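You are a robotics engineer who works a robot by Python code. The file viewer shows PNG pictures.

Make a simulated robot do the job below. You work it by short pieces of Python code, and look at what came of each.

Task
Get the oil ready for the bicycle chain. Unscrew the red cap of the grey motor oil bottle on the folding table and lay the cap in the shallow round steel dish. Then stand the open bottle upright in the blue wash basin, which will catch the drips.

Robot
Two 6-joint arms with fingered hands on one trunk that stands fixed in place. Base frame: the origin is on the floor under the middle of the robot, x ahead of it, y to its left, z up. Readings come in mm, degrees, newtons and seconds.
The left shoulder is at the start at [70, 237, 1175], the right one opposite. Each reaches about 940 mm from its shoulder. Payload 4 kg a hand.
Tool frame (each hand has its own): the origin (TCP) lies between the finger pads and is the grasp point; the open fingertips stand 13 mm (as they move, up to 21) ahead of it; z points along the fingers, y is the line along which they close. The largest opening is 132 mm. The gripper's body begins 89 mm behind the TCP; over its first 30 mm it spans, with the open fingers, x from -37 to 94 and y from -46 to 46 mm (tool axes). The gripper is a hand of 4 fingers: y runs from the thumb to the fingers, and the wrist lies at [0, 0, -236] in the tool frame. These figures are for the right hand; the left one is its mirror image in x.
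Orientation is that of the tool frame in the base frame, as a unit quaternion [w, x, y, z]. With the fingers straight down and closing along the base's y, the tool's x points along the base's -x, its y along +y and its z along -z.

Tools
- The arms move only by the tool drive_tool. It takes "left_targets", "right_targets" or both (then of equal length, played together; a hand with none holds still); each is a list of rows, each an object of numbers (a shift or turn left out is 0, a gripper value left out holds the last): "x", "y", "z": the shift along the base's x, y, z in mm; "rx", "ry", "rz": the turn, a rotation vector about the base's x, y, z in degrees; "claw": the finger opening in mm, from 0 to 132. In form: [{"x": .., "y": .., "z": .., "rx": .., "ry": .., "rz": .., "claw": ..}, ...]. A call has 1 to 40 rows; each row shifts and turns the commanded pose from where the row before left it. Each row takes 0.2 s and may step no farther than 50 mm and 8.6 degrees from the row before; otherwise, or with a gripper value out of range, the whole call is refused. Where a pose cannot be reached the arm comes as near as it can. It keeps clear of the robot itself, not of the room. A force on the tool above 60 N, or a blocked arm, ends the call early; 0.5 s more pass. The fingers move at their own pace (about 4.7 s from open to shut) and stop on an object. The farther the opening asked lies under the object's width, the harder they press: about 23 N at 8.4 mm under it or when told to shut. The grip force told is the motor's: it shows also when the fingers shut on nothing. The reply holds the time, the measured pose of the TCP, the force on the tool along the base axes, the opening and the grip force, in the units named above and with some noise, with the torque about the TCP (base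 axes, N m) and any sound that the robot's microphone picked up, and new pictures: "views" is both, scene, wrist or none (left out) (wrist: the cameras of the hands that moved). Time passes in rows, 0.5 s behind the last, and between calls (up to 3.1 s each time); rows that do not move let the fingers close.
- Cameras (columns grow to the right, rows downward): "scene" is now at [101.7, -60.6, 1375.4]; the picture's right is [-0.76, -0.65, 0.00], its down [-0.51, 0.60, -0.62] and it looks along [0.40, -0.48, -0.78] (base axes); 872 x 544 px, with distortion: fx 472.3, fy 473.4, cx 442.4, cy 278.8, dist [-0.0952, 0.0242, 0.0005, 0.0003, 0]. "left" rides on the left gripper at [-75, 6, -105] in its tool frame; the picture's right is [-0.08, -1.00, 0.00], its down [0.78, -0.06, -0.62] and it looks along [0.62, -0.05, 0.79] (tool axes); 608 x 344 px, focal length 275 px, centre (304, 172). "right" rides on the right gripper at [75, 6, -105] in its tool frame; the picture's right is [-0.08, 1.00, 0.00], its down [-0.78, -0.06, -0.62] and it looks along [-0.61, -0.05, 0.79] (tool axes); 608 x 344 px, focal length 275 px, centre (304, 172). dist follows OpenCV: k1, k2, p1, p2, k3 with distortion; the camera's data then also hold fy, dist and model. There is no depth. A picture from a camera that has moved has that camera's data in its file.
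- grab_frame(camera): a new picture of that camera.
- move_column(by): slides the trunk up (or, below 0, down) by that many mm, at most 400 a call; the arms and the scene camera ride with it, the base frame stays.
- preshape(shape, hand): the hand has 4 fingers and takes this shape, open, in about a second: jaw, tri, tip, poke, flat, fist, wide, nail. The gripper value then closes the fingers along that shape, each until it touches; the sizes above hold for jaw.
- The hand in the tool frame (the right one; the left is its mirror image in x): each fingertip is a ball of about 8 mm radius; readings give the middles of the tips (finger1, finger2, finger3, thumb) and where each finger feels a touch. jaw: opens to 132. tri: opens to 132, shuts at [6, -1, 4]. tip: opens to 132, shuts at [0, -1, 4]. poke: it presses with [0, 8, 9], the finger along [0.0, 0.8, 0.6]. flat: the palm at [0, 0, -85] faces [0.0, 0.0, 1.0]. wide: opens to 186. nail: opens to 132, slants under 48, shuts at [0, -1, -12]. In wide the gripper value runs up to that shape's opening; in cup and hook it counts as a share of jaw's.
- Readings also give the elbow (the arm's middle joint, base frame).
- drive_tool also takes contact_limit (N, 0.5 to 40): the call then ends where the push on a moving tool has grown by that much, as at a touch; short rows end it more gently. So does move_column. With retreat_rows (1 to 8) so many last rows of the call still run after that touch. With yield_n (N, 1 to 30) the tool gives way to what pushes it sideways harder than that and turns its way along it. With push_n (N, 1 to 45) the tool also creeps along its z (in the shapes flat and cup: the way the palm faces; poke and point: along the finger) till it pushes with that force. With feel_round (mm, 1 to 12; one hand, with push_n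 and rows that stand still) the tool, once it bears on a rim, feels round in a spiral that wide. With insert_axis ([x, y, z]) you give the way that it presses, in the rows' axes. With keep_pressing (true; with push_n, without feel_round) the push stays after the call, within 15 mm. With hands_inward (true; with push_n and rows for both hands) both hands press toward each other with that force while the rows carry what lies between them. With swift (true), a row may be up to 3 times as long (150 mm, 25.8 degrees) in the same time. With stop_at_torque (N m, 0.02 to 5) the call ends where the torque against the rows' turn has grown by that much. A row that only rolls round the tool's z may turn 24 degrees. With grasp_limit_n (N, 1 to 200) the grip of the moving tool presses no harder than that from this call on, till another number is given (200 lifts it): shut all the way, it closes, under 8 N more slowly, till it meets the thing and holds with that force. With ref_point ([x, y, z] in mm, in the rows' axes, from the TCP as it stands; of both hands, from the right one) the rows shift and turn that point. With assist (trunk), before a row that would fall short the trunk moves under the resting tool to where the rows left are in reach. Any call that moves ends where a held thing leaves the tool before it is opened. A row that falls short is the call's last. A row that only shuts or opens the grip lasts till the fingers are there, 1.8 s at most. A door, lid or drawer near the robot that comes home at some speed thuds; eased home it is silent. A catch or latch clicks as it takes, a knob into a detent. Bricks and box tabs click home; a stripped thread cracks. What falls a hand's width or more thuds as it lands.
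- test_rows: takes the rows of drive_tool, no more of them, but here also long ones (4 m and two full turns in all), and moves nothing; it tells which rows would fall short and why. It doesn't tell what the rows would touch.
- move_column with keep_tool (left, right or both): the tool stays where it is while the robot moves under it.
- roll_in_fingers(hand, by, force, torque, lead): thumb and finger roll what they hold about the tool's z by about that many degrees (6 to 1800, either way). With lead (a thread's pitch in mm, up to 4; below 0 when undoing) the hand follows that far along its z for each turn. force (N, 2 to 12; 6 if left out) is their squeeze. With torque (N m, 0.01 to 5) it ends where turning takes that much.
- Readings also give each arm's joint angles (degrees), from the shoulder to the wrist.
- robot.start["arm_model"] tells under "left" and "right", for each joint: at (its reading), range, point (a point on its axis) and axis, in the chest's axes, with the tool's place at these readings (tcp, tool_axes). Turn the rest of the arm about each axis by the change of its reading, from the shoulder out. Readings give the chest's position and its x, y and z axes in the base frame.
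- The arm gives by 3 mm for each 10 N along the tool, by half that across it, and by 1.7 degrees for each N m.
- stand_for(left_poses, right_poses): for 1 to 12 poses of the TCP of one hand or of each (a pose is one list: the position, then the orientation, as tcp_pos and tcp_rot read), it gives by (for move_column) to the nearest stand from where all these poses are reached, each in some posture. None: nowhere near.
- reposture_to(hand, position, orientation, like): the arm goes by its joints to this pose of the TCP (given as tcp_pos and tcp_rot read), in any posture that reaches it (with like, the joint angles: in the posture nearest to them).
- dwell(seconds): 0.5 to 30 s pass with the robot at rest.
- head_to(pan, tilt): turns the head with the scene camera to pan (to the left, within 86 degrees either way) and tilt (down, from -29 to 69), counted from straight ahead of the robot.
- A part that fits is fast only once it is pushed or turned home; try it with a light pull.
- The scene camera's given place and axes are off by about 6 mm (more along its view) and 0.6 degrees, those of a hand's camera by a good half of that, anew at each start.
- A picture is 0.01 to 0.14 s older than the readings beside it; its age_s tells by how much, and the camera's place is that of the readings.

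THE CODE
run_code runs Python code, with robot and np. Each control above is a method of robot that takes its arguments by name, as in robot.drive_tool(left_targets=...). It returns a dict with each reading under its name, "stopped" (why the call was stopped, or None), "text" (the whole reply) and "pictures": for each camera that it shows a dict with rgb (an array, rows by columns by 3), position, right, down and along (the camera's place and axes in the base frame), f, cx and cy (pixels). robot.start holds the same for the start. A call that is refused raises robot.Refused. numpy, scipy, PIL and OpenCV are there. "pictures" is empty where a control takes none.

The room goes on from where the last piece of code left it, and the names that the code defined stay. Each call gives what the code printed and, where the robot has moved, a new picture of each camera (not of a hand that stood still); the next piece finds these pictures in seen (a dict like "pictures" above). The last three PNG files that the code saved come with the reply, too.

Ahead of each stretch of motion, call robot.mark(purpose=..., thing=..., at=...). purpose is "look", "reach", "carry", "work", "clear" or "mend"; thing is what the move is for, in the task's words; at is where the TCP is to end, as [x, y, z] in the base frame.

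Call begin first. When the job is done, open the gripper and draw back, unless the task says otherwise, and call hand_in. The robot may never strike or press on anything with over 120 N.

Request:
begin()

```text
The code runs in /workdir/runs/start0.
time: 0.0
left_tcp_pos: [435.5, 368.8, 1026.0]
left_tcp_rot: [0.001, 0.0, 1.0, 0.0]
left_wrist_force: [-0.3, -0.2, -0.5]
left_wrist_torque: [0.0, 0.01, 0.01]
left_width: 131.8
left_finger_force: 0.0
left_shape: jaw
left_fingertips: [[-23.4, 73.5, 4.9], [-0.6, 73.9, 5.0], [23.1, 74.4, 5.1], [-0.4, -76.9, 3.7]]
left_joint angles: [-11.6, 140.2, 0.0, 121.2, 130.6, -55.7, 113.6]
left_elbow: [153.6, 465.2, 1435.2]
right_tcp_pos: [221.3, -342.4, 1164.1]
right_tcp_rot: [0.0, 0.0, 1.0, 0.0]
right_wrist_force: [0.6, 0.3, -0.2]
right_wrist_torque: [0.02, -0.01, 0.01]
right_width: 131.6
right_finger_force: 0.1
right_shape: jaw
right_fingertips: [[22.8, 73.8, 5.4], [-0.3, 73.6, 5.5], [-23.0, 74.4, 4.8], [-0.9, -74.6, 5.1]]
right_joint angles: [48.7, 108.9, 0.0, 141.3, -40.9, 107.6, 140.8]
right_elbow: [5.4, -576.6, 1274.5]
trunk travel left (down, up): [-657.0, 283.0]
chest position: [-0.0, 0.7, 1175.4]
chest axes: [[1.0, 0.0, -0.0002], [0.0, 1.0, 0.0], [0.0002, 0.0, 1.0]]
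head pan, tilt: [-49.7, 51.3]
at 0 s; pictures: scene, right, left
```

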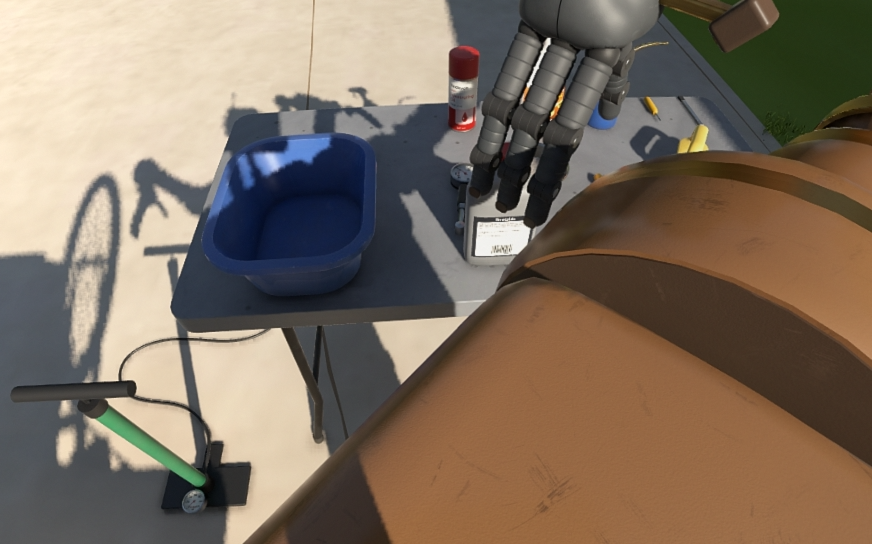

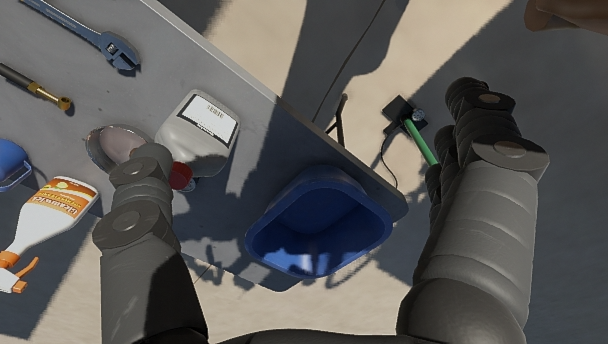

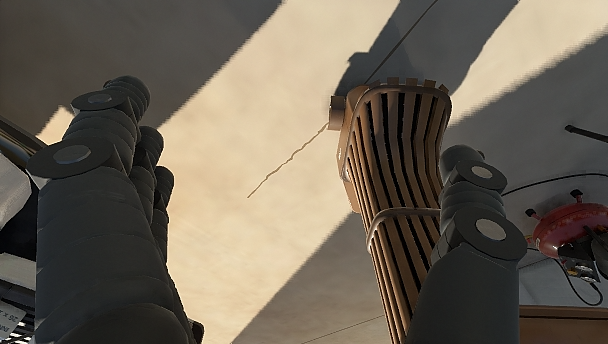

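```python
import json, cv2
from PIL import Image
s=robot.start
print(s.keys())
print(s['arm_model'])
for k,p in s['pictures'].items():
    print(k,{a:(b if a!='rgb' else b.shape) for a,b in p.items()})
def save(p,name,box=None,sc=2):
    im=Image.fromarray(p['rgb'])
    if box: im=im.crop(box)
    im=im.resize((int(im.width*sc),int(im.height*sc)),Image.BICUBIC); im.save(name)
P0=s['pictures']
save(P0['scene'],'a.png',(150,0,780,360),2.5)
save(P0['right'],'b.png',(0,0,420,344),3.5)
```

```text
dict_keys(['stopped', 'text', 'time', 'left_tcp_pos', 'left_tcp_rot', 'left_wrist_force', 'left_wrist_torque', 'left_width', 'left_finger_force', 'left_shape', 'left_fingertips', 'left_joint angles', 'left_elbow', 'right_tcp_pos', 'right_tcp_rot', 'right_wrist_force', 'right_wrist_torque', 'right_width', 'right_finger_force', 'right_shape', 'right_fingertips', 'right_joint angles', 'right_elbow', 'trunk travel left (down, up)', 'chest position', 'chest axes', 'head pan, tilt', 'pictures', 'arm_model'])
{'left': {'at': [-11.59, 140.16, 0.0, 121.24, 130.64, -55.73, 113.65], 'range': [[-66.0, 170.0], [-23.0, 147.0], [0.0, 0.0], [2.0, 144.0], [-164.0, 164.0], [-115.0, 115.0], [-172.0, 172.0]], 'point': [[69.7, 163.8, 0.3], [69.7, 236.7, 0.3], [86.3, 305.6, 81.1], [155.6, 466.3, 263.6], [258.4, 447.1, 219.1], [434.4, 369.9, 88.6], [434.5, 369.9, 33.6]], 'axis': [[0.0, -1.0, 0.0], [0.9797, 0.0, -0.2006], [0.0, 0.0, 0.0], [-0.1285, 0.7679, -0.6276], [-0.7577, 0.3323, 0.5617], [-0.4018, -0.9157, -0.0003], [-0.0016, 0.0003, 1.0]], 'slides': [False, False, False, False, False, False, False], 'tcp': [434.8, 369.9, -147.8], 'tool_axes': [[-1.0, 0.0008, -0.0016], [0.0008, 1.0, -0.0003], [0.0016, -0.0003, -1.0]]}, 'right': {'at': [48.73, 108.93, 0.0, 141.32, -40.92, 107.61, 140.75], 'range': [[-66.0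, 170.0], [-23.0, 147.0], [0.0, 0.0], [2.0, 144.0], [-164.0, 164.0], [-115.0, 115.0], [-172.0, 172.0]], 'point': [[69.7, -163.8, 0.3], [69.7, -236.7, 0.3], [43.5, -338.4, 23.3], [2.9, -575.7, 100.4], [80.1, -513.5, 156.1], [220.1, -342.0, 226.4], [220.1, -342.0, 171.4]], 'axis': [[0.0, -1.0, 0.0], [-0.6594, 0.0, -0.7518], [0.0, 0.0, 0.0], [-0.7111, 0.3244, 0.6237], [0.6025, 0.7384, 0.3028], [-0.7747, 0.6324, -0.0007], [0.0007, -0.0003, -1.0]], 'slides': [False, False, False, False, False, False, False], 'tcp': [220.3, -342.0, -9.9], 'tool_axes': [[-1.0, -0.0004, -0.0007], [-0.0004, 1.0, -0.0003], [0.0007, -0.0003, -1.0]]}}
scene {'position': array([ 101.7,  -60.6, 1375.4]), 'right': array([-7.628e-01, -6.466e-01,  2.000e-04]), 'down': array([-0.505 ,  0.5955, -0.6248]), 'along': array([ 0.4039, -0.4767, -0.7808]), 'f': 472.3, 'cx': 442.4, 'cy': 278.8, 'fy': 473.4, 'dist': array([-0.0952,  0.0242,  0.0005,  0.0003,  0.    ]), 'model': 'radial', 'age_s': 0.043, 'rgb': (544, 872, 3)}
right {'position': array([ 145.6, -336.7, 1269.6]), 'right': array([ 7.590e-02,  9.971e-01, -6.000e-04]), 'down': array([ 0.7843, -0.0592,  0.6175]), 'along': array([ 0.6156, -0.0473, -0.7866]), 'f': 274.6, 'cx': 304.0, 'cy': 172.0, 'age_s': 0.056, 'rgb': (344, 608, 3)}
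left {'position': array([ 507.9,  376.2, 1129.5]), 'right': array([ 0.0775, -0.997 ,  0.0015]), 'down': array([-0.786 , -0.0601,  0.6153]), 'along': array([-0.6133, -0.0488, -0.7883]), 'f': 274.6, 'cx': 304.0, 'cy': 172.0, 'age_s': 0.053, 'rgb': (344, 608, 3)}
at 0 s; pictures: a.png, b.png
```

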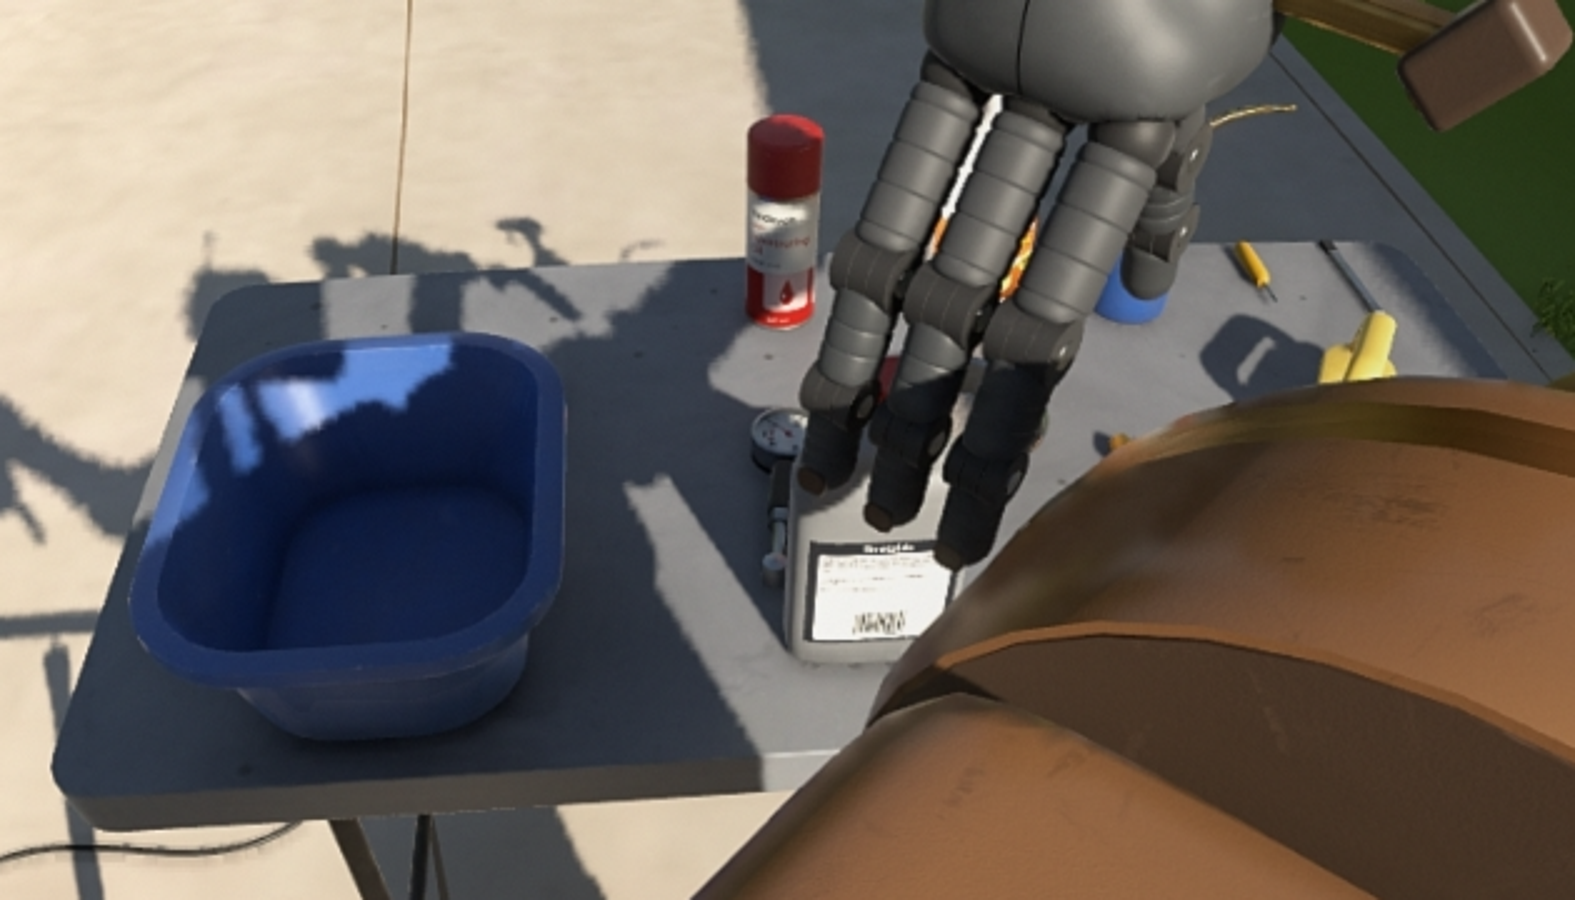

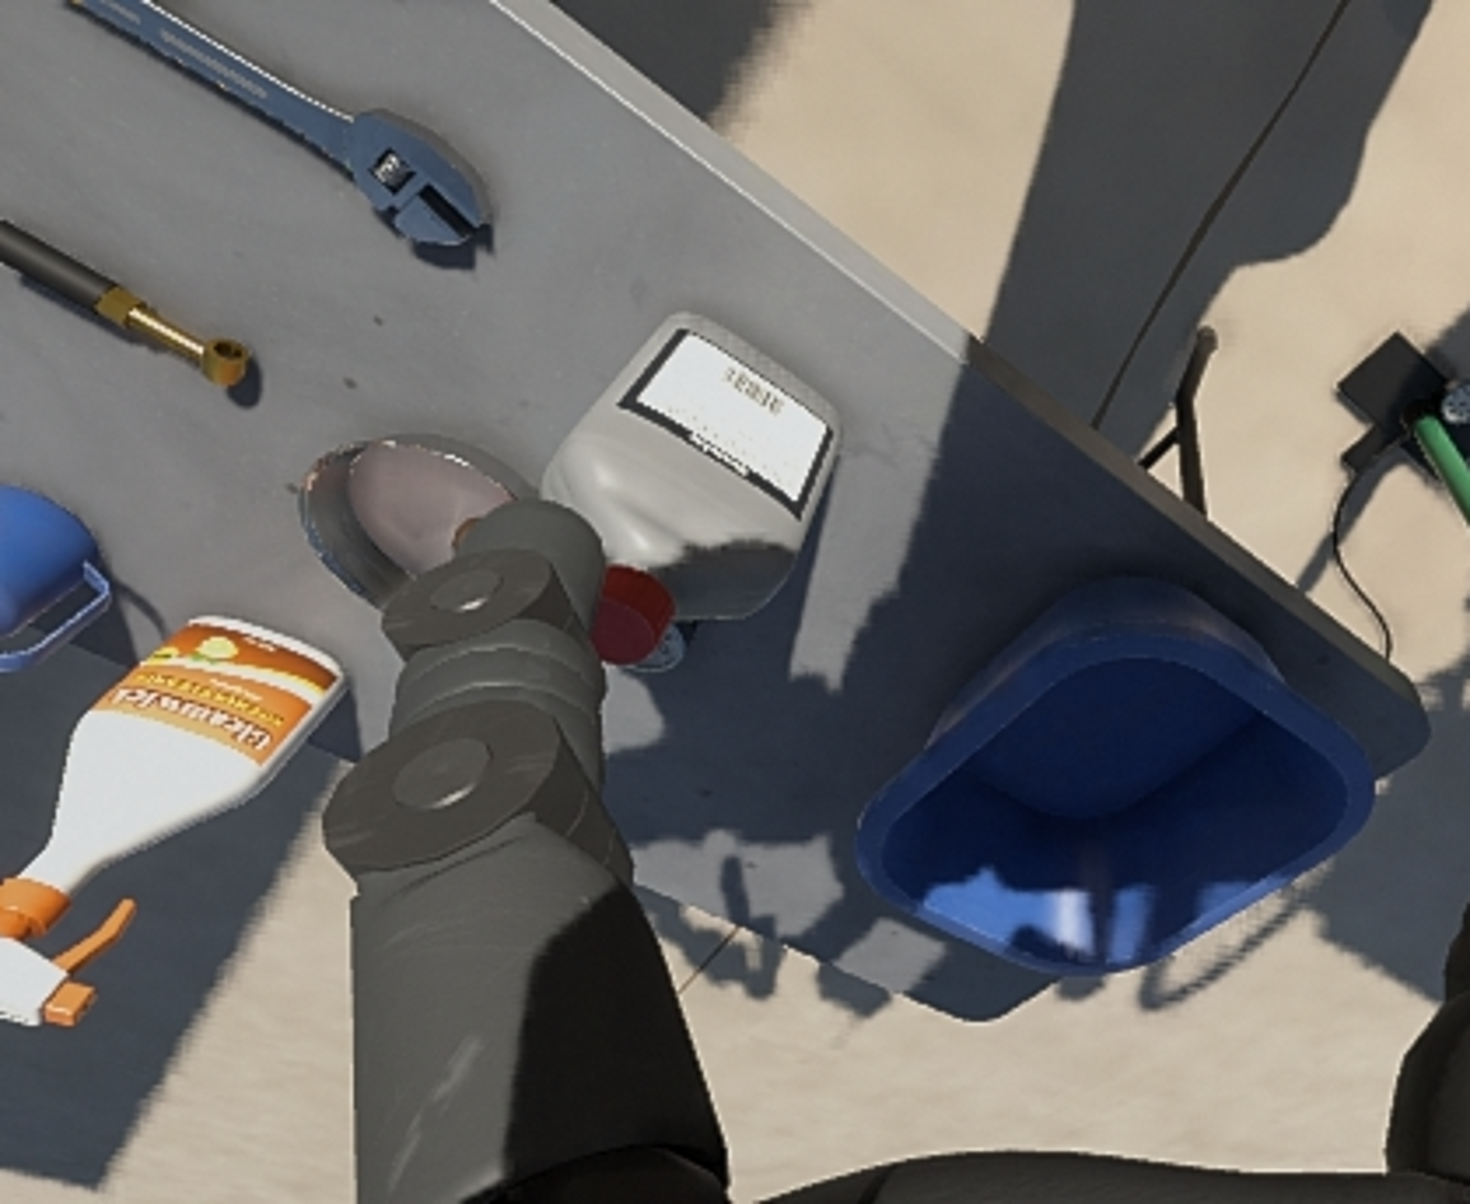

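```python
from scipy.spatial.transform import Rotation as Rot
from PIL import ImageDraw
np.set_printoptions(precision=1,suppress=True)
def Kd(p):
    K=np.array([[p['f'],0,p['cx']],[0,p.get('fy',p['f']),p['cy']],[0,0,1.]])
    d=np.array(p.get('dist',np.zeros(5)),float)
    return K,d
def Rc(p): return np.array([p['right'],p['down'],p['along']]).T
def ray(p,uv):
    K,d=Kd(p)
    n=cv2.undistortPointsIter(np.array([[uv]],float),K,d,None,None,(cv2.TERM_CRITERIA_COUNT,50,0))[0,0]
    v=Rc(p)@np.array([n[0],n[1],1]); return np.array(p['position'],float),v/np.linalg.norm(v)
def onz(p,uv,z):
    o,v=ray(p,uv); return o+v*(z-o[2])/v[2]
def proj(p,X):
    X=np.atleast_2d(np.array(X,float)); K,d=Kd(p)
    c=(X-p['position'])@Rc(p)
    uv,_=cv2.projectPoints(c,np.zeros(3),np.zeros(3),K,d); return uv[:,0]
def tri(*obs):
    A=np.zeros((3,3));b=np.zeros(3);rs=[]
    for p,uv in obs:
        o,v=ray(p,uv);M=np.eye(3)-np.outer(v,v);A+=M;b+=M@o;rs.append((o,M))
    X=np.linalg.solve(A,b)
    return X,[round(float(np.linalg.norm(M@(X-o))),1) for o,M in rs]
def zoom(p,name,box,sc=6,step=10,pts=None,lines=None,gam=1.0):
    rgb=p['rgb']
    if gam!=1: rgb=(255*(rgb/255.)**gam).astype(np.uint8)
    im=Image.fromarray(rgb).crop(box)
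    im=im.resize((int(im.width*sc),int(im.height*sc)),Image.BICUBIC)
    d=ImageDraw.Draw(im)
    T=lambda u,v:((u-box[0]+.5)*sc,(v-box[1]+.5)*sc)
    for u in range(-(-box[0]//step)*step,box[2],step):
        x=T(u,0)[0]; d.line([(x,0),(x,8)],fill='yellow'); d.text((x+2,8),str(u),fill='yellow')
        for v in range(-(-box[1]//step)*step,box[3],step):
            y=T(u,v)[1]; d.ellipse([x-1,y-1,x+1,y+1],fill='yellow')
    for v in range(-(-box[1]//step)*step,box[3],step):
        y=T(0,v)[1]; d.line([(0,y),(8,y)],fill='yellow'); d.text((10,y-5),str(v),fill='yellow')
    if pts is not None:
        for u,v in proj(p,pts):
            x,y=T(u,v); d.ellipse([x-3,y-3,x+3,y+3],outline='lime')
    for L in (lines or []):
        d.line([T(u,v) for u,v in proj(p,L)],fill='lime')
    im.save(name)
zoom(P0['scene'],'a.png',(430,120,590,280),7)
zoom(P0['right'],'b.png',(70,70,260,210),7)
```

```text
at 0 s; pictures: a.png, b.png
```

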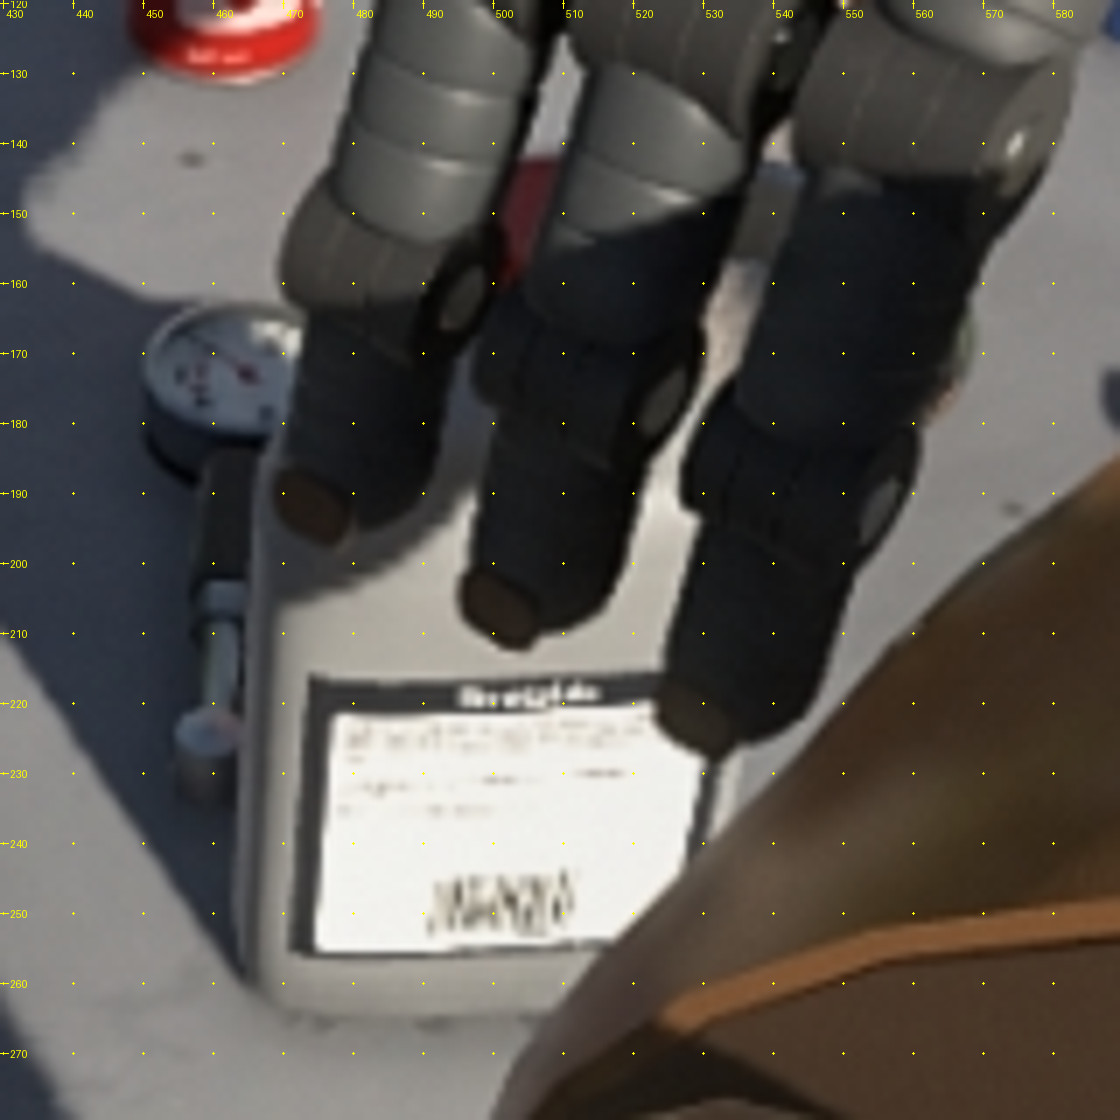

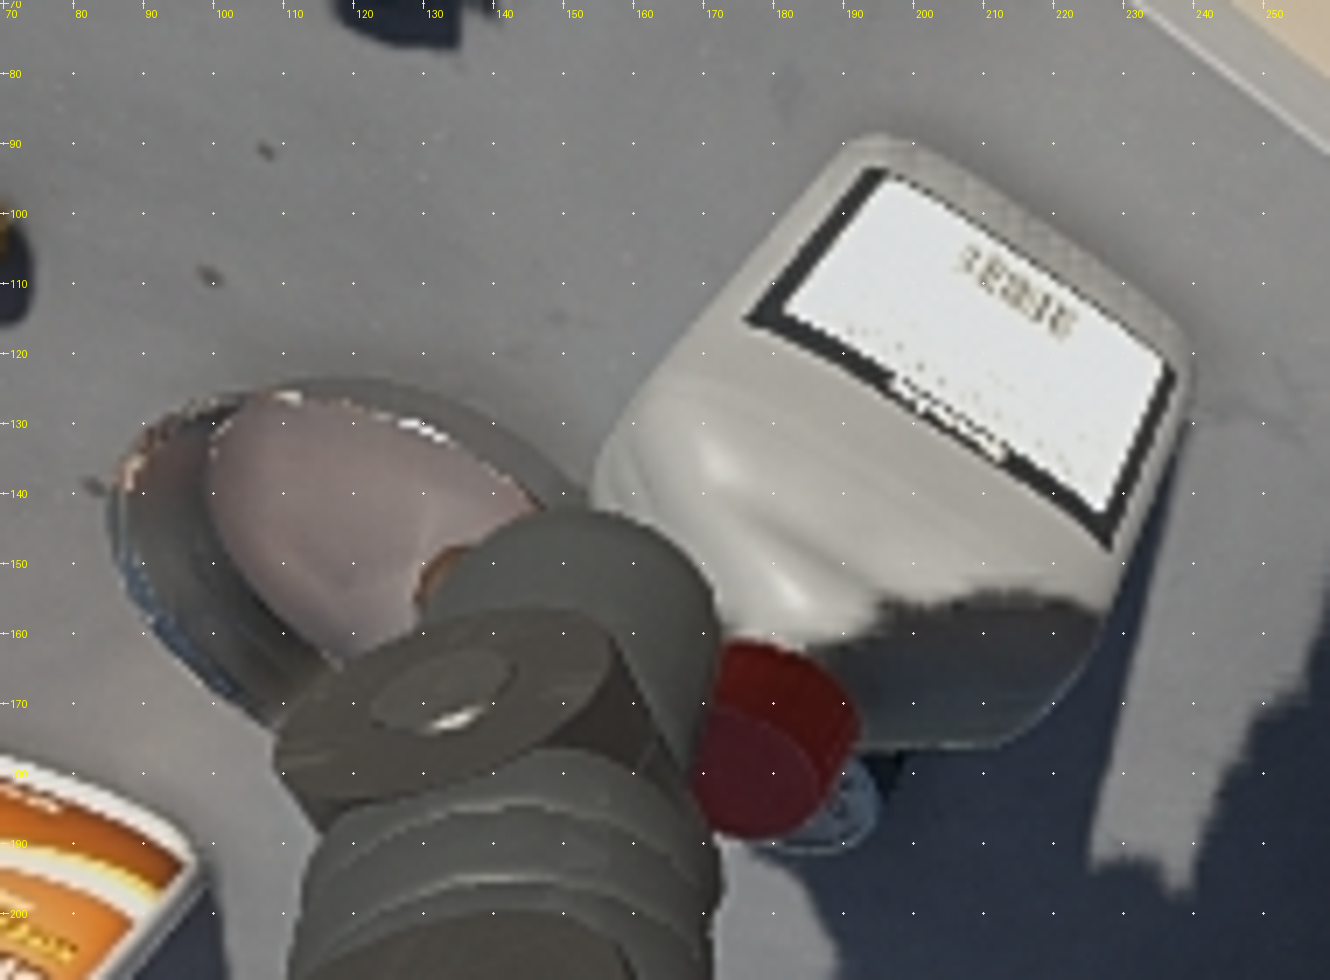

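```python
S,Rr=P0['scene'],P0['right']
for n,a,b in [('label TL',(473.5,216),(228.3,148)),('label BL',(470.7,256),(237.5,122)),('barcode',(501.5,248.5),(214.5,111.3)),('brand',(505,218.7),(204.5,129.3)),('spot',(574,192),(99.5,109)),('gauge',(463,172),(185,183)),('cap top',(509,151),(175.5,180))]:
    print(n,tri((S,a),(Rr,b)))
zoom(S,'a.png',(160,90,420,340),5,20,gam=0.7)
zoom(Rr,'b.png',(220,140,420,310),6,20,gam=0.6)
```

```text
label TL (array([ 397. , -486. ,  876.8]), [4.6, 4.6])
label BL (array([ 397. , -487.5,  784.1]), [5.3, 5.3])
barcode (array([ 359.6, -517.8,  805.7]), [3.8, 3.8])
brand (array([ 360.8, -518. ,  871.1]), [4.2, 4.2])
spot (array([ 349.6, -746. ,  781.6]), [4.2, 4.2])
gauge (array([ 539.3, -642.9,  790. ]), [5.4, 5.4])
cap top (array([ 380.8, -535.9,  975.7]), [3.6, 3.6])
at 0 s; pictures: a.png, b.png
```

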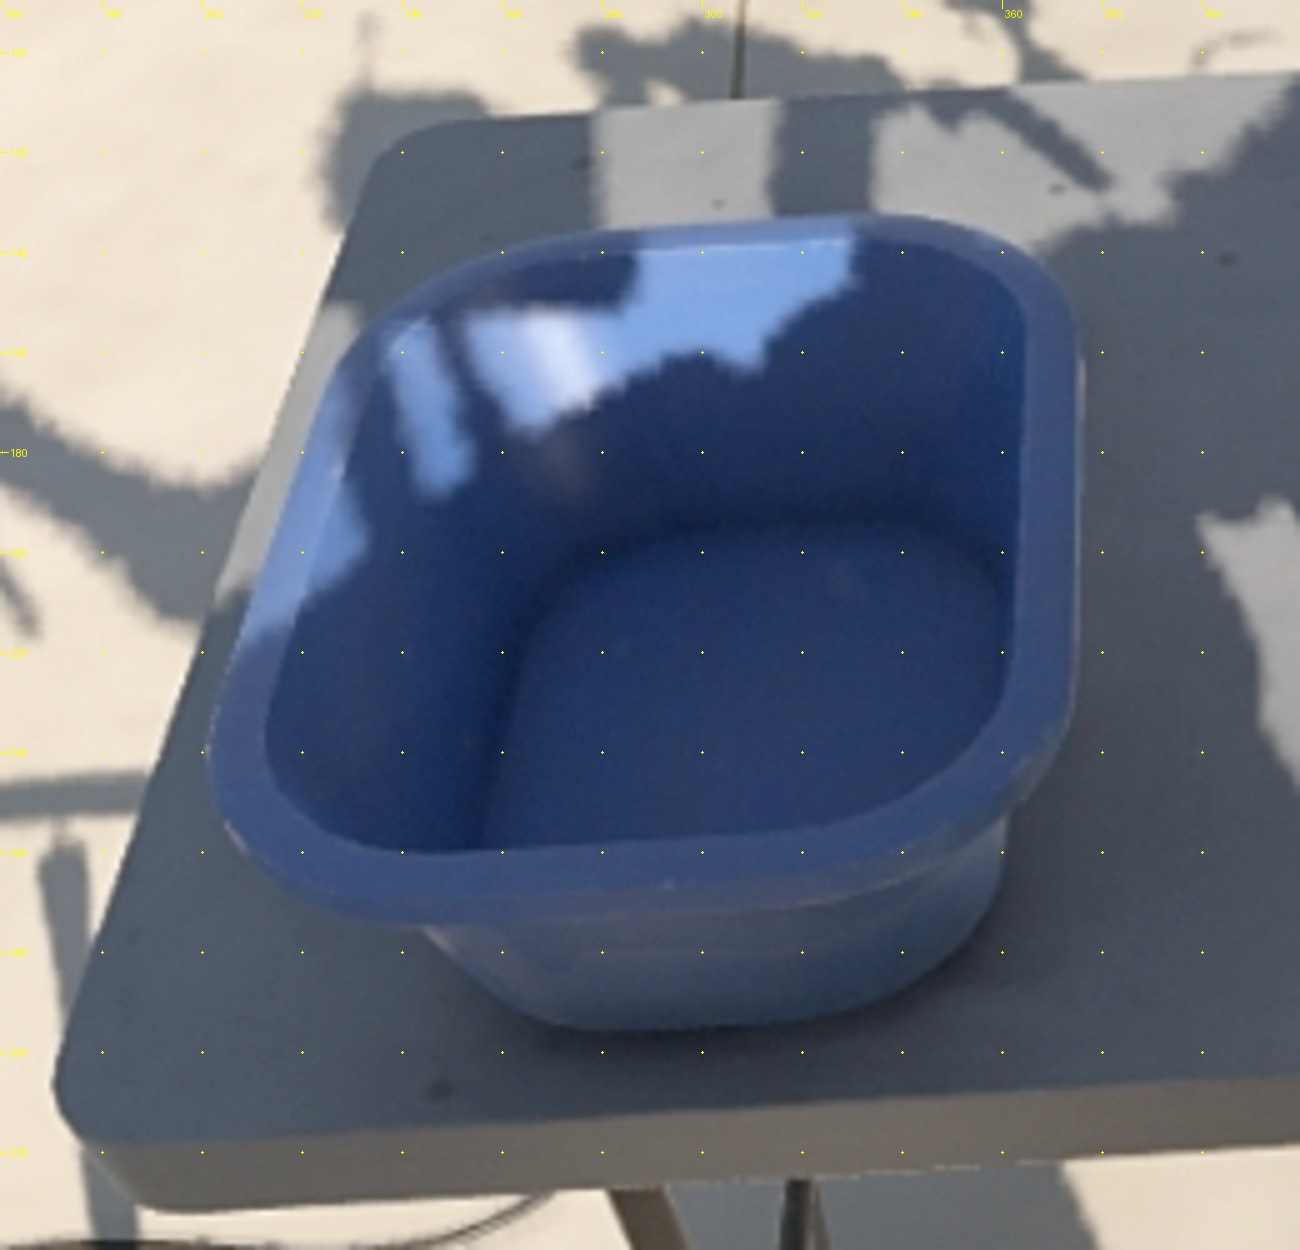

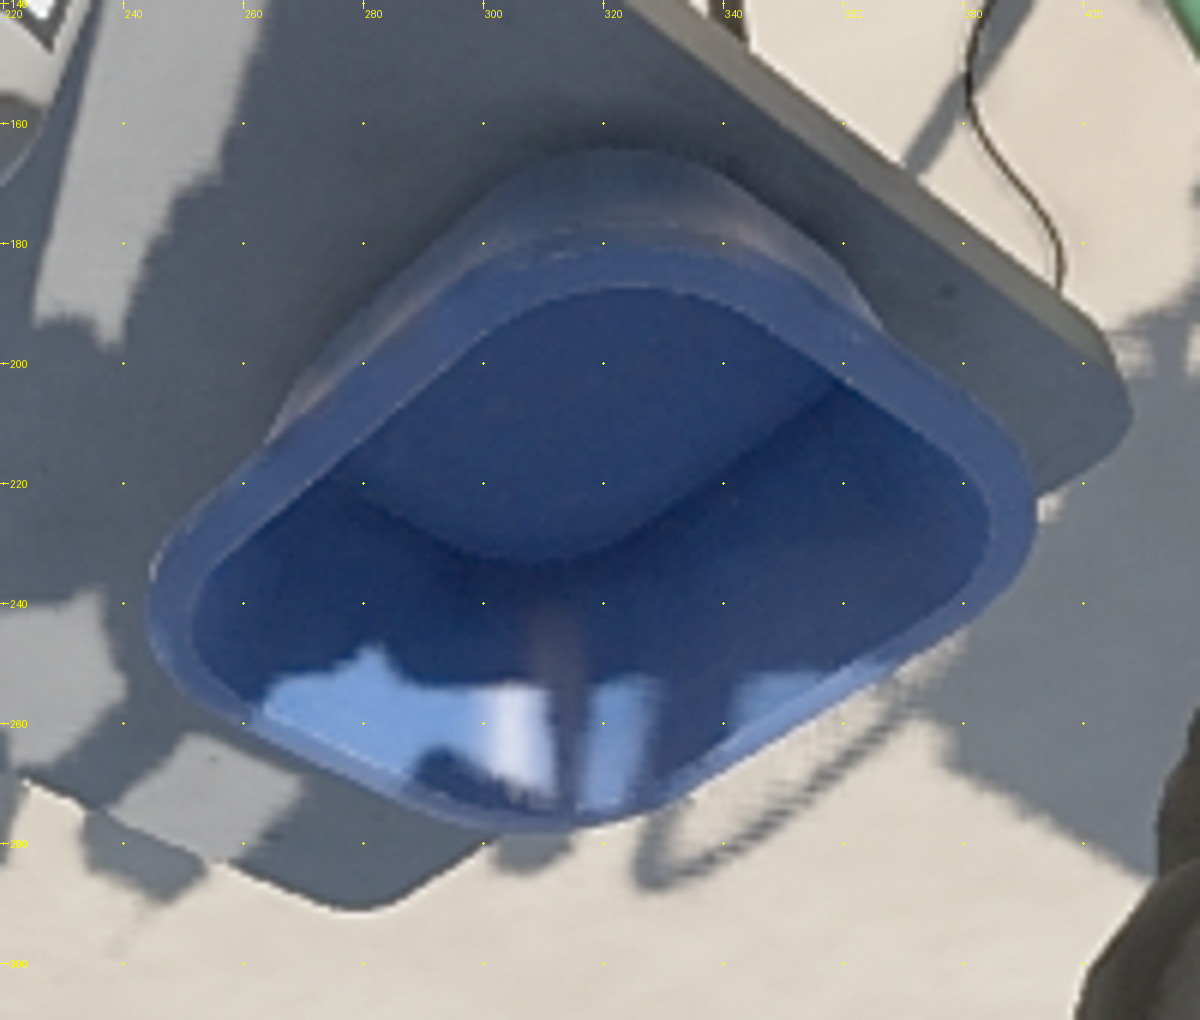

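```python
for n,a,b in [('spot near',(247.6,307.4),(377.3,187.8)),('spot far',(303,130),(255,265.7)),('shadow',(315,109.5),(237,274.5)),('shadow2',(277.5,112),(255,283)),('rim light',(331,137),(263,258.5)),('rimlight2',(287,139),(287,270)),('sh3',(399,193),(239,197))]:
    print(n,tri((S,a),(Rr,b)))
def topview(p,z,name,xr=(-100,1100),yr=(-1200,0),res=1.0,gam=0.7):
    xs=np.arange(xr[1],xr[0],-res); ys=np.arange(yr[1],yr[0],-res)
    X,Y=np.meshgrid(xs,ys,indexing='ij')
    Pw=np.stack([X,Y,np.full_like(X,z,dtype=float)],-1).reshape(-1,3)
    c=(Pw-p['position'])@Rc(p); K,d=Kd(p)
    x=c[:,0]/c[:,2];y=c[:,1]/c[:,2];r2=x*x+y*y
    f=1+d[0]*r2+d[1]*r2*r2
    u=K[0,0]*(x*f+2*d[2]*x*y+d[3]*(r2+2*x*x))+K[0,2]; v=K[1,1]*(y*f+d[2]*(r2+2*y*y)+2*d[3]*x*y)+K[1,2]
    u[c[:,2]<=0]=-1
    rgb=(255*(p['rgb']/255.)**gam).astype(np.uint8)
    out=cv2.remap(rgb,u.reshape(X.shape).astype(np.float32),v.reshape(X.shape).astype(np.float32),cv2.INTER_CUBIC)
    im=Image.fromarray(out);dr=ImageDraw.Draw(im)
    st=100 if res>=0.8 else (50 if res>0.3 else 20)
    for x in range(-(-xr[0]//st)*st,xr[1],st):
        r=(xr[1]-x)/res; dr.text((2,r),str(x),fill='yellow')
        for y in range(-(-yr[0]//st)*st,yr[1],st):
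            cc=(yr[1]-y)/res; dr.ellipse([cc-2,r-2,cc+2,r+2],fill='yellow'); dr.text((cc,2),str(y),fill='yellow')
    im.save(name)
topview(S,765,'a.png');topview(Rr,765,'b.png')
```

```text
spot near (array([ 621.6, -187.9,  752.5]), [5.4, 5.4])
spot far (array([ 942.8, -562. ,  751.2]), [8.0, 8.0])
shadow (array([ 982.7, -631.1,  755.7]), [7.8, 7.8])
shadow2 (array([1100.4, -596.2,  720.7]), [7.8, 7.8])
rim light (array([ 720.8, -482.2,  875.1]), [4.6, 4.6])
rimlight2 (array([ 785.6, -430.9,  869.3]), [5.6, 5.6])
sh3 (array([ 613.2, -537.6,  765.9]), [4.5, 4.5])
at 0 s; pictures: a.png, b.png
```

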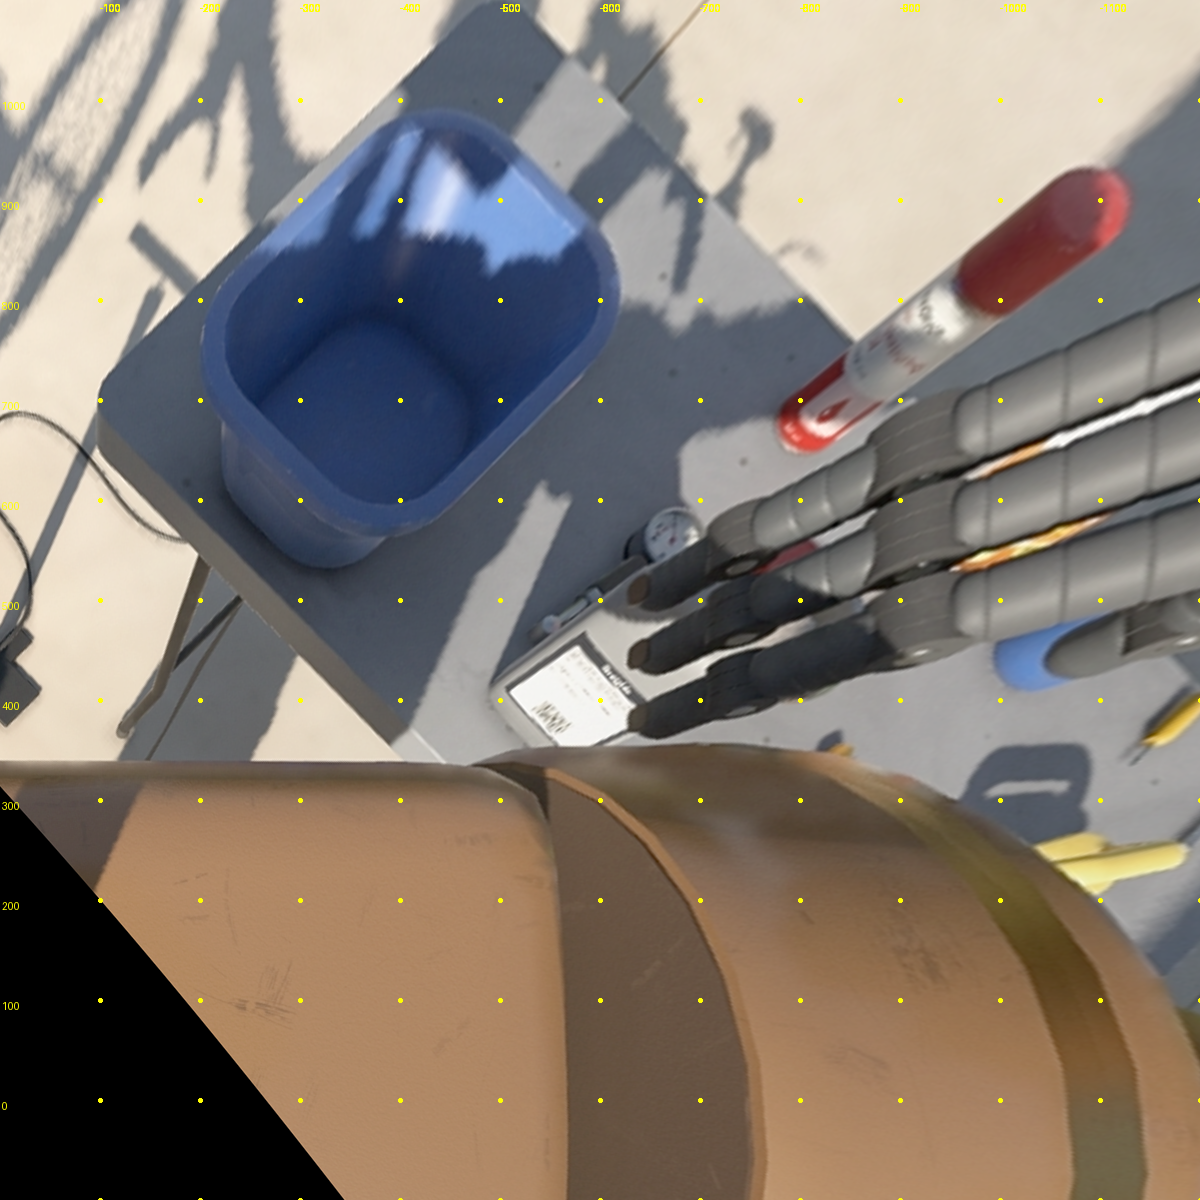

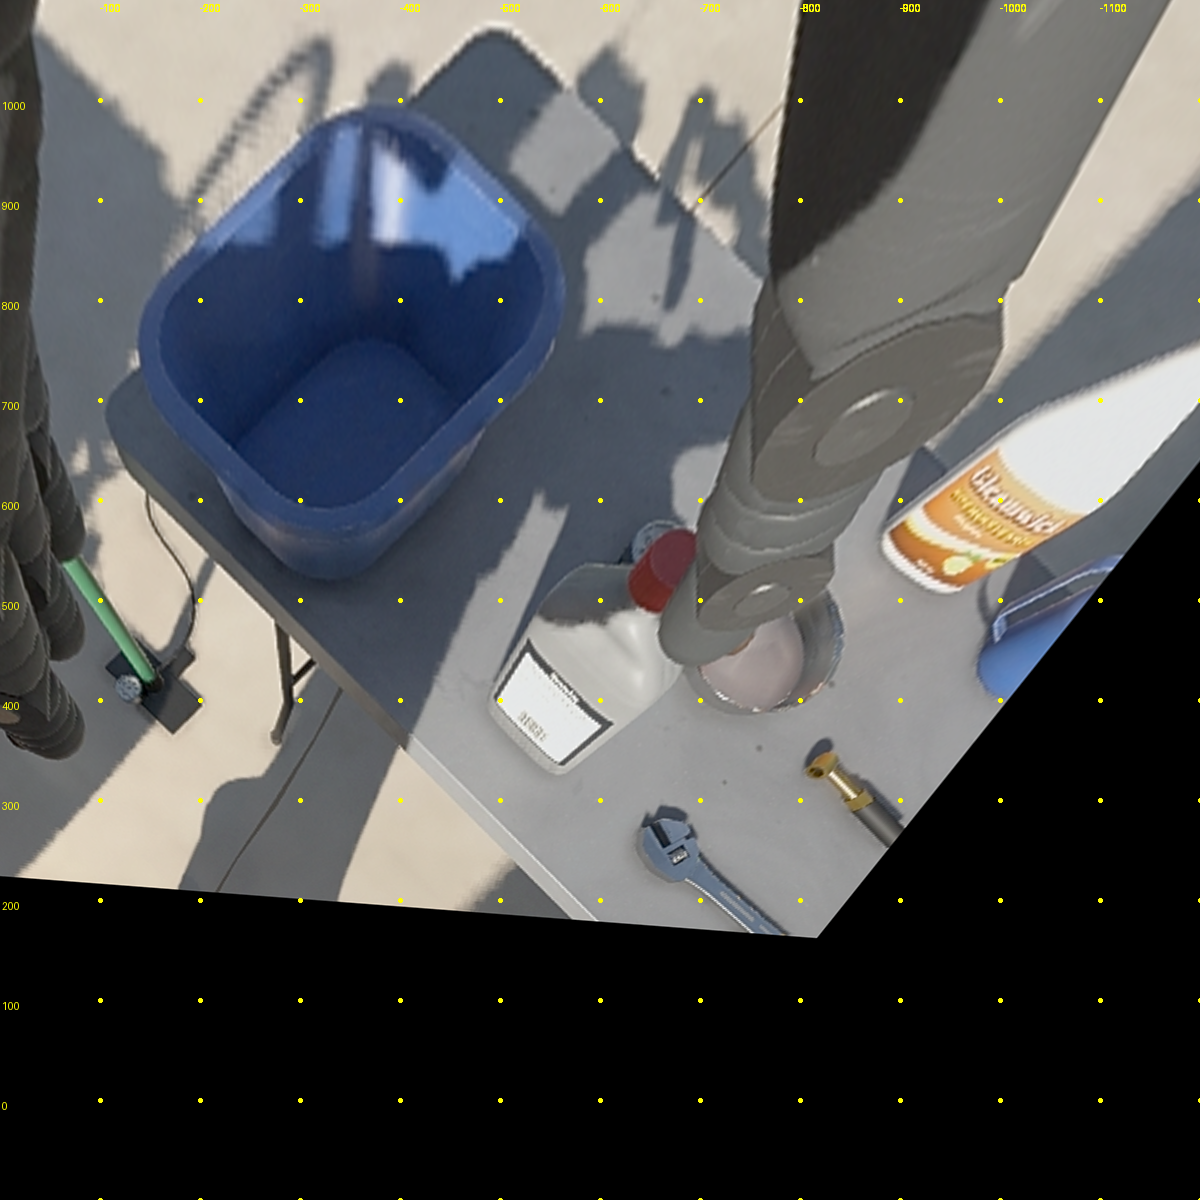

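```python
from scipy.optimize import least_squares
AM=robot.start['arm_model']
def fk(h,q,cz=1175.4):
    m=AM[h]; R=np.eye(3); t=np.zeros(3); pts=[]
    for i in range(7):
        p=np.array(m['point'][i]); a=np.array(m['axis'][i],float)
        pts.append(R@p+t)
        if np.linalg.norm(a)<.5: continue
        Ri=Rot.from_rotvec(a/np.linalg.norm(a)*np.radians(q[i]-m['at'][i])).as_matrix()
        t=t+R@(p-Ri@p); R=R@Ri
    off=np.array([0,0,cz])
    return R@np.array(m['tcp'])+t+off, R@np.array(m['tool_axes']).T, np.array(pts)+off
IDX=[0,1,3,4,5,6]
def ik(h,pos,R,q0,cz=1175.4):
    m=AM[h]; lo=np.array([m['range'][i][0] for i in IDX]); hi=np.array([m['range'][i][1] for i in IDX])
    def full(x): q=np.zeros(7); q[IDX]=x; return q
    def f(x):
        p,Rm,_=fk(h,full(x),cz); return np.r_[p-pos,200*Rot.from_matrix(Rm@R.T).as_rotvec()]
    r=least_squares(f,np.clip(np.array(q0,float)[IDX],lo+.01,hi-.01),bounds=(lo,hi),max_nfev=60)
    return full(r.x),float(np.linalg.norm(r.fun))
def ik_all(h,pos,R,cz=1175.4,n=25):
    rng=np.random.default_rng(0); out=[]; best=(None,1e9)
    for k in range(n):
        q0=[rng.uniform(*r) for r in AM[h]['range']]
        q,e=ik(h,np.array(pos,float),R,q0,cz)
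        if e<best[1]: best=(q,e)
        if e<1 and not any(np.abs(q-o).max()<2 for o in out): out.append(q)
    return out,best[1]
def Rq(q): return Rot.from_quat([q[1],q[2],q[3],q[0]]).as_matrix()
def qR(R): x=Rot.from_matrix(R).as_quat(); return [float(x[3]),float(x[0]),float(x[1]),float(x[2])]
def Rz(a): return Rot.from_euler('z',a,degrees=True).as_matrix()
RD=np.diag([-1.,1,-1])
def down(yaw): return Rz(yaw)@RD
def side(az,tilt,xup):
    z=np.array([np.cos(np.radians(az))*np.cos(np.radians(tilt)),np.sin(np.radians(az))*np.cos(np.radians(tilt)),-np.sin(np.radians(tilt))])
    y=np.cross(z,[0,0,1.]); y/=np.linalg.norm(y); y*=xup
    return np.array([np.cross(y,z),y,z]).T
print(fk('left',np.zeros(7)))
for yaw in (0,45,-45,-135):
    print('R cap',yaw,ik_all('right',[383,-537,965],down(yaw),n=12))
print('L bottle',ik_all('left',[400,-520,860],side(-90,0,1),n=8))
print('L basin',ik_all('left',[660,-320,910],side(-90,15,-1),n=8))
print(robot.stand_for(left_poses=[[400,-520,860]+qR(side(-100,10,-1))]))
print(robot.stand_for(left_poses=[[660,-300,910]+qR(side(-90,15,-1))]))
```

```text
(array([ 70.1, 236.8, 239.3]), array([[ 0.,  1.,  0.],
       [ 1., -0.,  0.],
       [ 0.,  0., -1.]]), array([[  69.7,  163.8, 1175.7],
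       [  69.7,  236.7, 1175.7],
       [  69.8,  236.6, 1068.2],
       [ 101.2,  236.7,  817.3],
       [  69.9,  236.7,  708. ],
       [  70. ,  236.7,  475.7],
       [  70. ,  236.8,  420.7]]))
R cap 0 ([], 35.143535993994064)
R cap 45 ([], 35.110612540908896)
R cap -45 ([], 35.14547743814914)
R cap -135 ([], 35.07068706197709)
L bottle ([], 289.2480400520473)
L basin ([], 68.24498980362857)
{'stopped': None, 'text': 'by: None', 'by': None, 'pictures': {}}
{'stopped': None, 'text': 'by: None', 'by': None, 'pictures': {}}
at 0 s; pictures: scene
```

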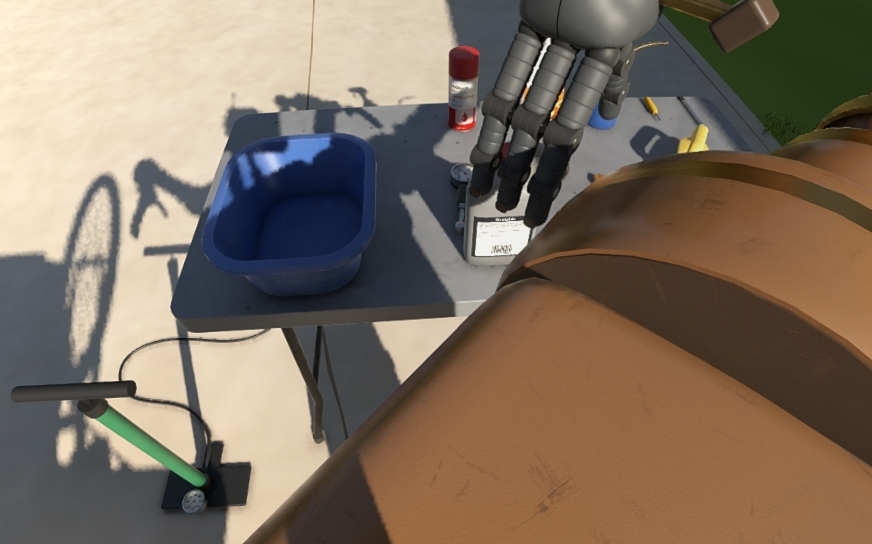

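```python
import time
t0=time.time()
seedsR=[[50,100,0,100,-40,90,0],[20,50,0,90,40,-90,0],[20,50,0,90,-140,90,0],[20,50,0,90,140,90,0],[0,130,0,90,-40,60,0]]
def sols(h,pos,R,cz,seeds):
    out=[];be=1e9
    for s0 in seeds:
        for q7 in (-100,100):
            s1=list(s0);s1[6]=q7
            q,e=ik(h,np.array(pos,float),R,s1,cz);be=min(be,e)
            if e<1:
                if not any(np.abs(q-o).max()<2 for o in out): out.append(q)
                break
    return out,round(be,1)
for n,pos in [('cap',[383,-537,965]),('above',[383,-537,1050]),('dish',[450,-755,785]),('abovedish',[450,-755,900]),('basin',[665,-350,930]),('abovebasin',[665,-350,1080]),('hand',[450,-170,1020])]:
    for cz in (1175,1270,1360,1450):
        o,e=sols('right',pos,down(45),cz,seedsR[:4])
        print(n,cz,e,[np.round(x).astype(int).tolist() for x in o])
print(time.time()-t0)
```

```text
cap 1175 35.1 []
cap 1270 31.0 []
cap 1360 12.1 []
cap 1450 0.0 [[-17, 64, 0, 99, -118, 77, 54], [-17, 64, 0, 99, 62, -77, -126]]
above 1175 24.4 []
above 1270 35.4 []
above 1360 30.3 []
above 1450 10.6 []
dish 1175 0.0 [[26, 59, 0, 50, -129, 93, 11], [26, 59, 0, 50, 51, -93, -169]]
dish 1270 0.0 [[32, 51, 0, 33, -138, 81, 3]]
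dish 1360 16.8 []
dish 1450 51.9 []
abovedish 1175 0.0 [[32, 66, 0, 57, -127, 105, 14], [32, 66, 0, 57, 53, -105, -166]]
abovedish 1270 0.0 [[26, 61, 0, 52, -128, 95, 12], [26, 61, 0, 52, 52, -95, -168]]
abovedish 1360 0.0 [[29, 54, 0, 39, -135, 85, 6]]
abovedish 1450 8.8 []
basin 1175 46.7 []
basin 1270 0.0 [[46, 13, 0, 68, 10, -115, -140]]
basin 1360 0.0 [[42, 12, 0, 60, 9, -103, -141]]
basin 1450 0.0 [[42, 11, 0, 46, 8, -88, -142]]
abovebasin 1175 73.1 []
abovebasin 1270 70.6 []
abovebasin 1360 30.1 []
abovebasin 1450 0.0 [[44, 12, 0, 66, 10, -111, -140]]
hand 1175 103.7 []
hand 1270 103.1 []
hand 1360 54.1 []
hand 1450 13.8 []
4.091353416442871
at 0 s; pictures: none, as the robot has not moved
```

```python
for h in ('left','right'):
    p,R,pts=fk(h,np.zeros(7),0); print(h,p,np.round(R,2).tolist(),pts.round(1).tolist())
    for i in IDX:
        q=np.zeros(7);q[i]=10; print(i,np.round(Rot.from_matrix(fk(h,q,0)[1]@R.T).as_rotvec(degrees=True)/10,2),end=';')
    print()
```

```text
left [  70.1  236.8 -936.1] [[0.0, 1.0, 0.0], [1.0, -0.0, 0.0], [0.0, 0.0, -1.0]] [[69.7, 163.8, 0.3], [69.7, 236.7, 0.3], [69.8, 236.6, -107.2], [101.2, 236.7, -358.1], [69.9, 236.7, -467.4], [70.0, 236.7, -699.7], [70.0, 236.8, -754.7]]
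0 [-0. -1. -0.];1 [1. 0. 0.];3 [ 0. -1. -0.];4 [-0. -0.  1.];5 [ 0. -1. -0.];6 [-0. -0.  1.];
right [  70.  -236.7 -936. ] [[0.0, 1.0, 0.0], [1.0, -0.0, 0.0], [0.0, 0.0, -1.0]] [[69.7, -163.8, 0.3], [69.7, -236.7, 0.3], [69.7, -236.7, -107.2], [101.0, -236.7, -358.1], [69.7, -236.7, -467.4], [69.8, -236.6, -699.7], [69.8, -236.7, -754.7]]
0 [-0. -1. -0.];1 [-1. -0. -0.];3 [-0. -1.  0.];4 [ 0.  0. -1.];5 [ 0. -1. -0.];6 [ 0.  0. -1.];
at 0 s; pictures: none, as the robot has not moved
```

```python
robot.mark(purpose="look",thing="free space in front of the robot",at=[221,-342,1164])
r=robot.head_to(pan=-5,tilt=50)
H1=r['pictures']['scene']
save(H1,'a.png',None,1.7)
print({a:b for a,b in H1.items() if a!='rgb'})
```

```text
{'position': array([ 130.8,   -7. , 1377.2]), 'right': array([-0.1, -1. ,  0. ]), 'down': array([-0.8,  0.1, -0.6]), 'along': array([ 0.6, -0.1, -0.8]), 'f': 472.3, 'cx': 442.4, 'cy': 278.8, 'fy': 473.4, 'dist': array([-0.1,  0. ,  0. ,  0. ,  0. ]), 'model': 'radial', 'age_s': 0.036}
at 2 s; pictures: scene, a.png
```

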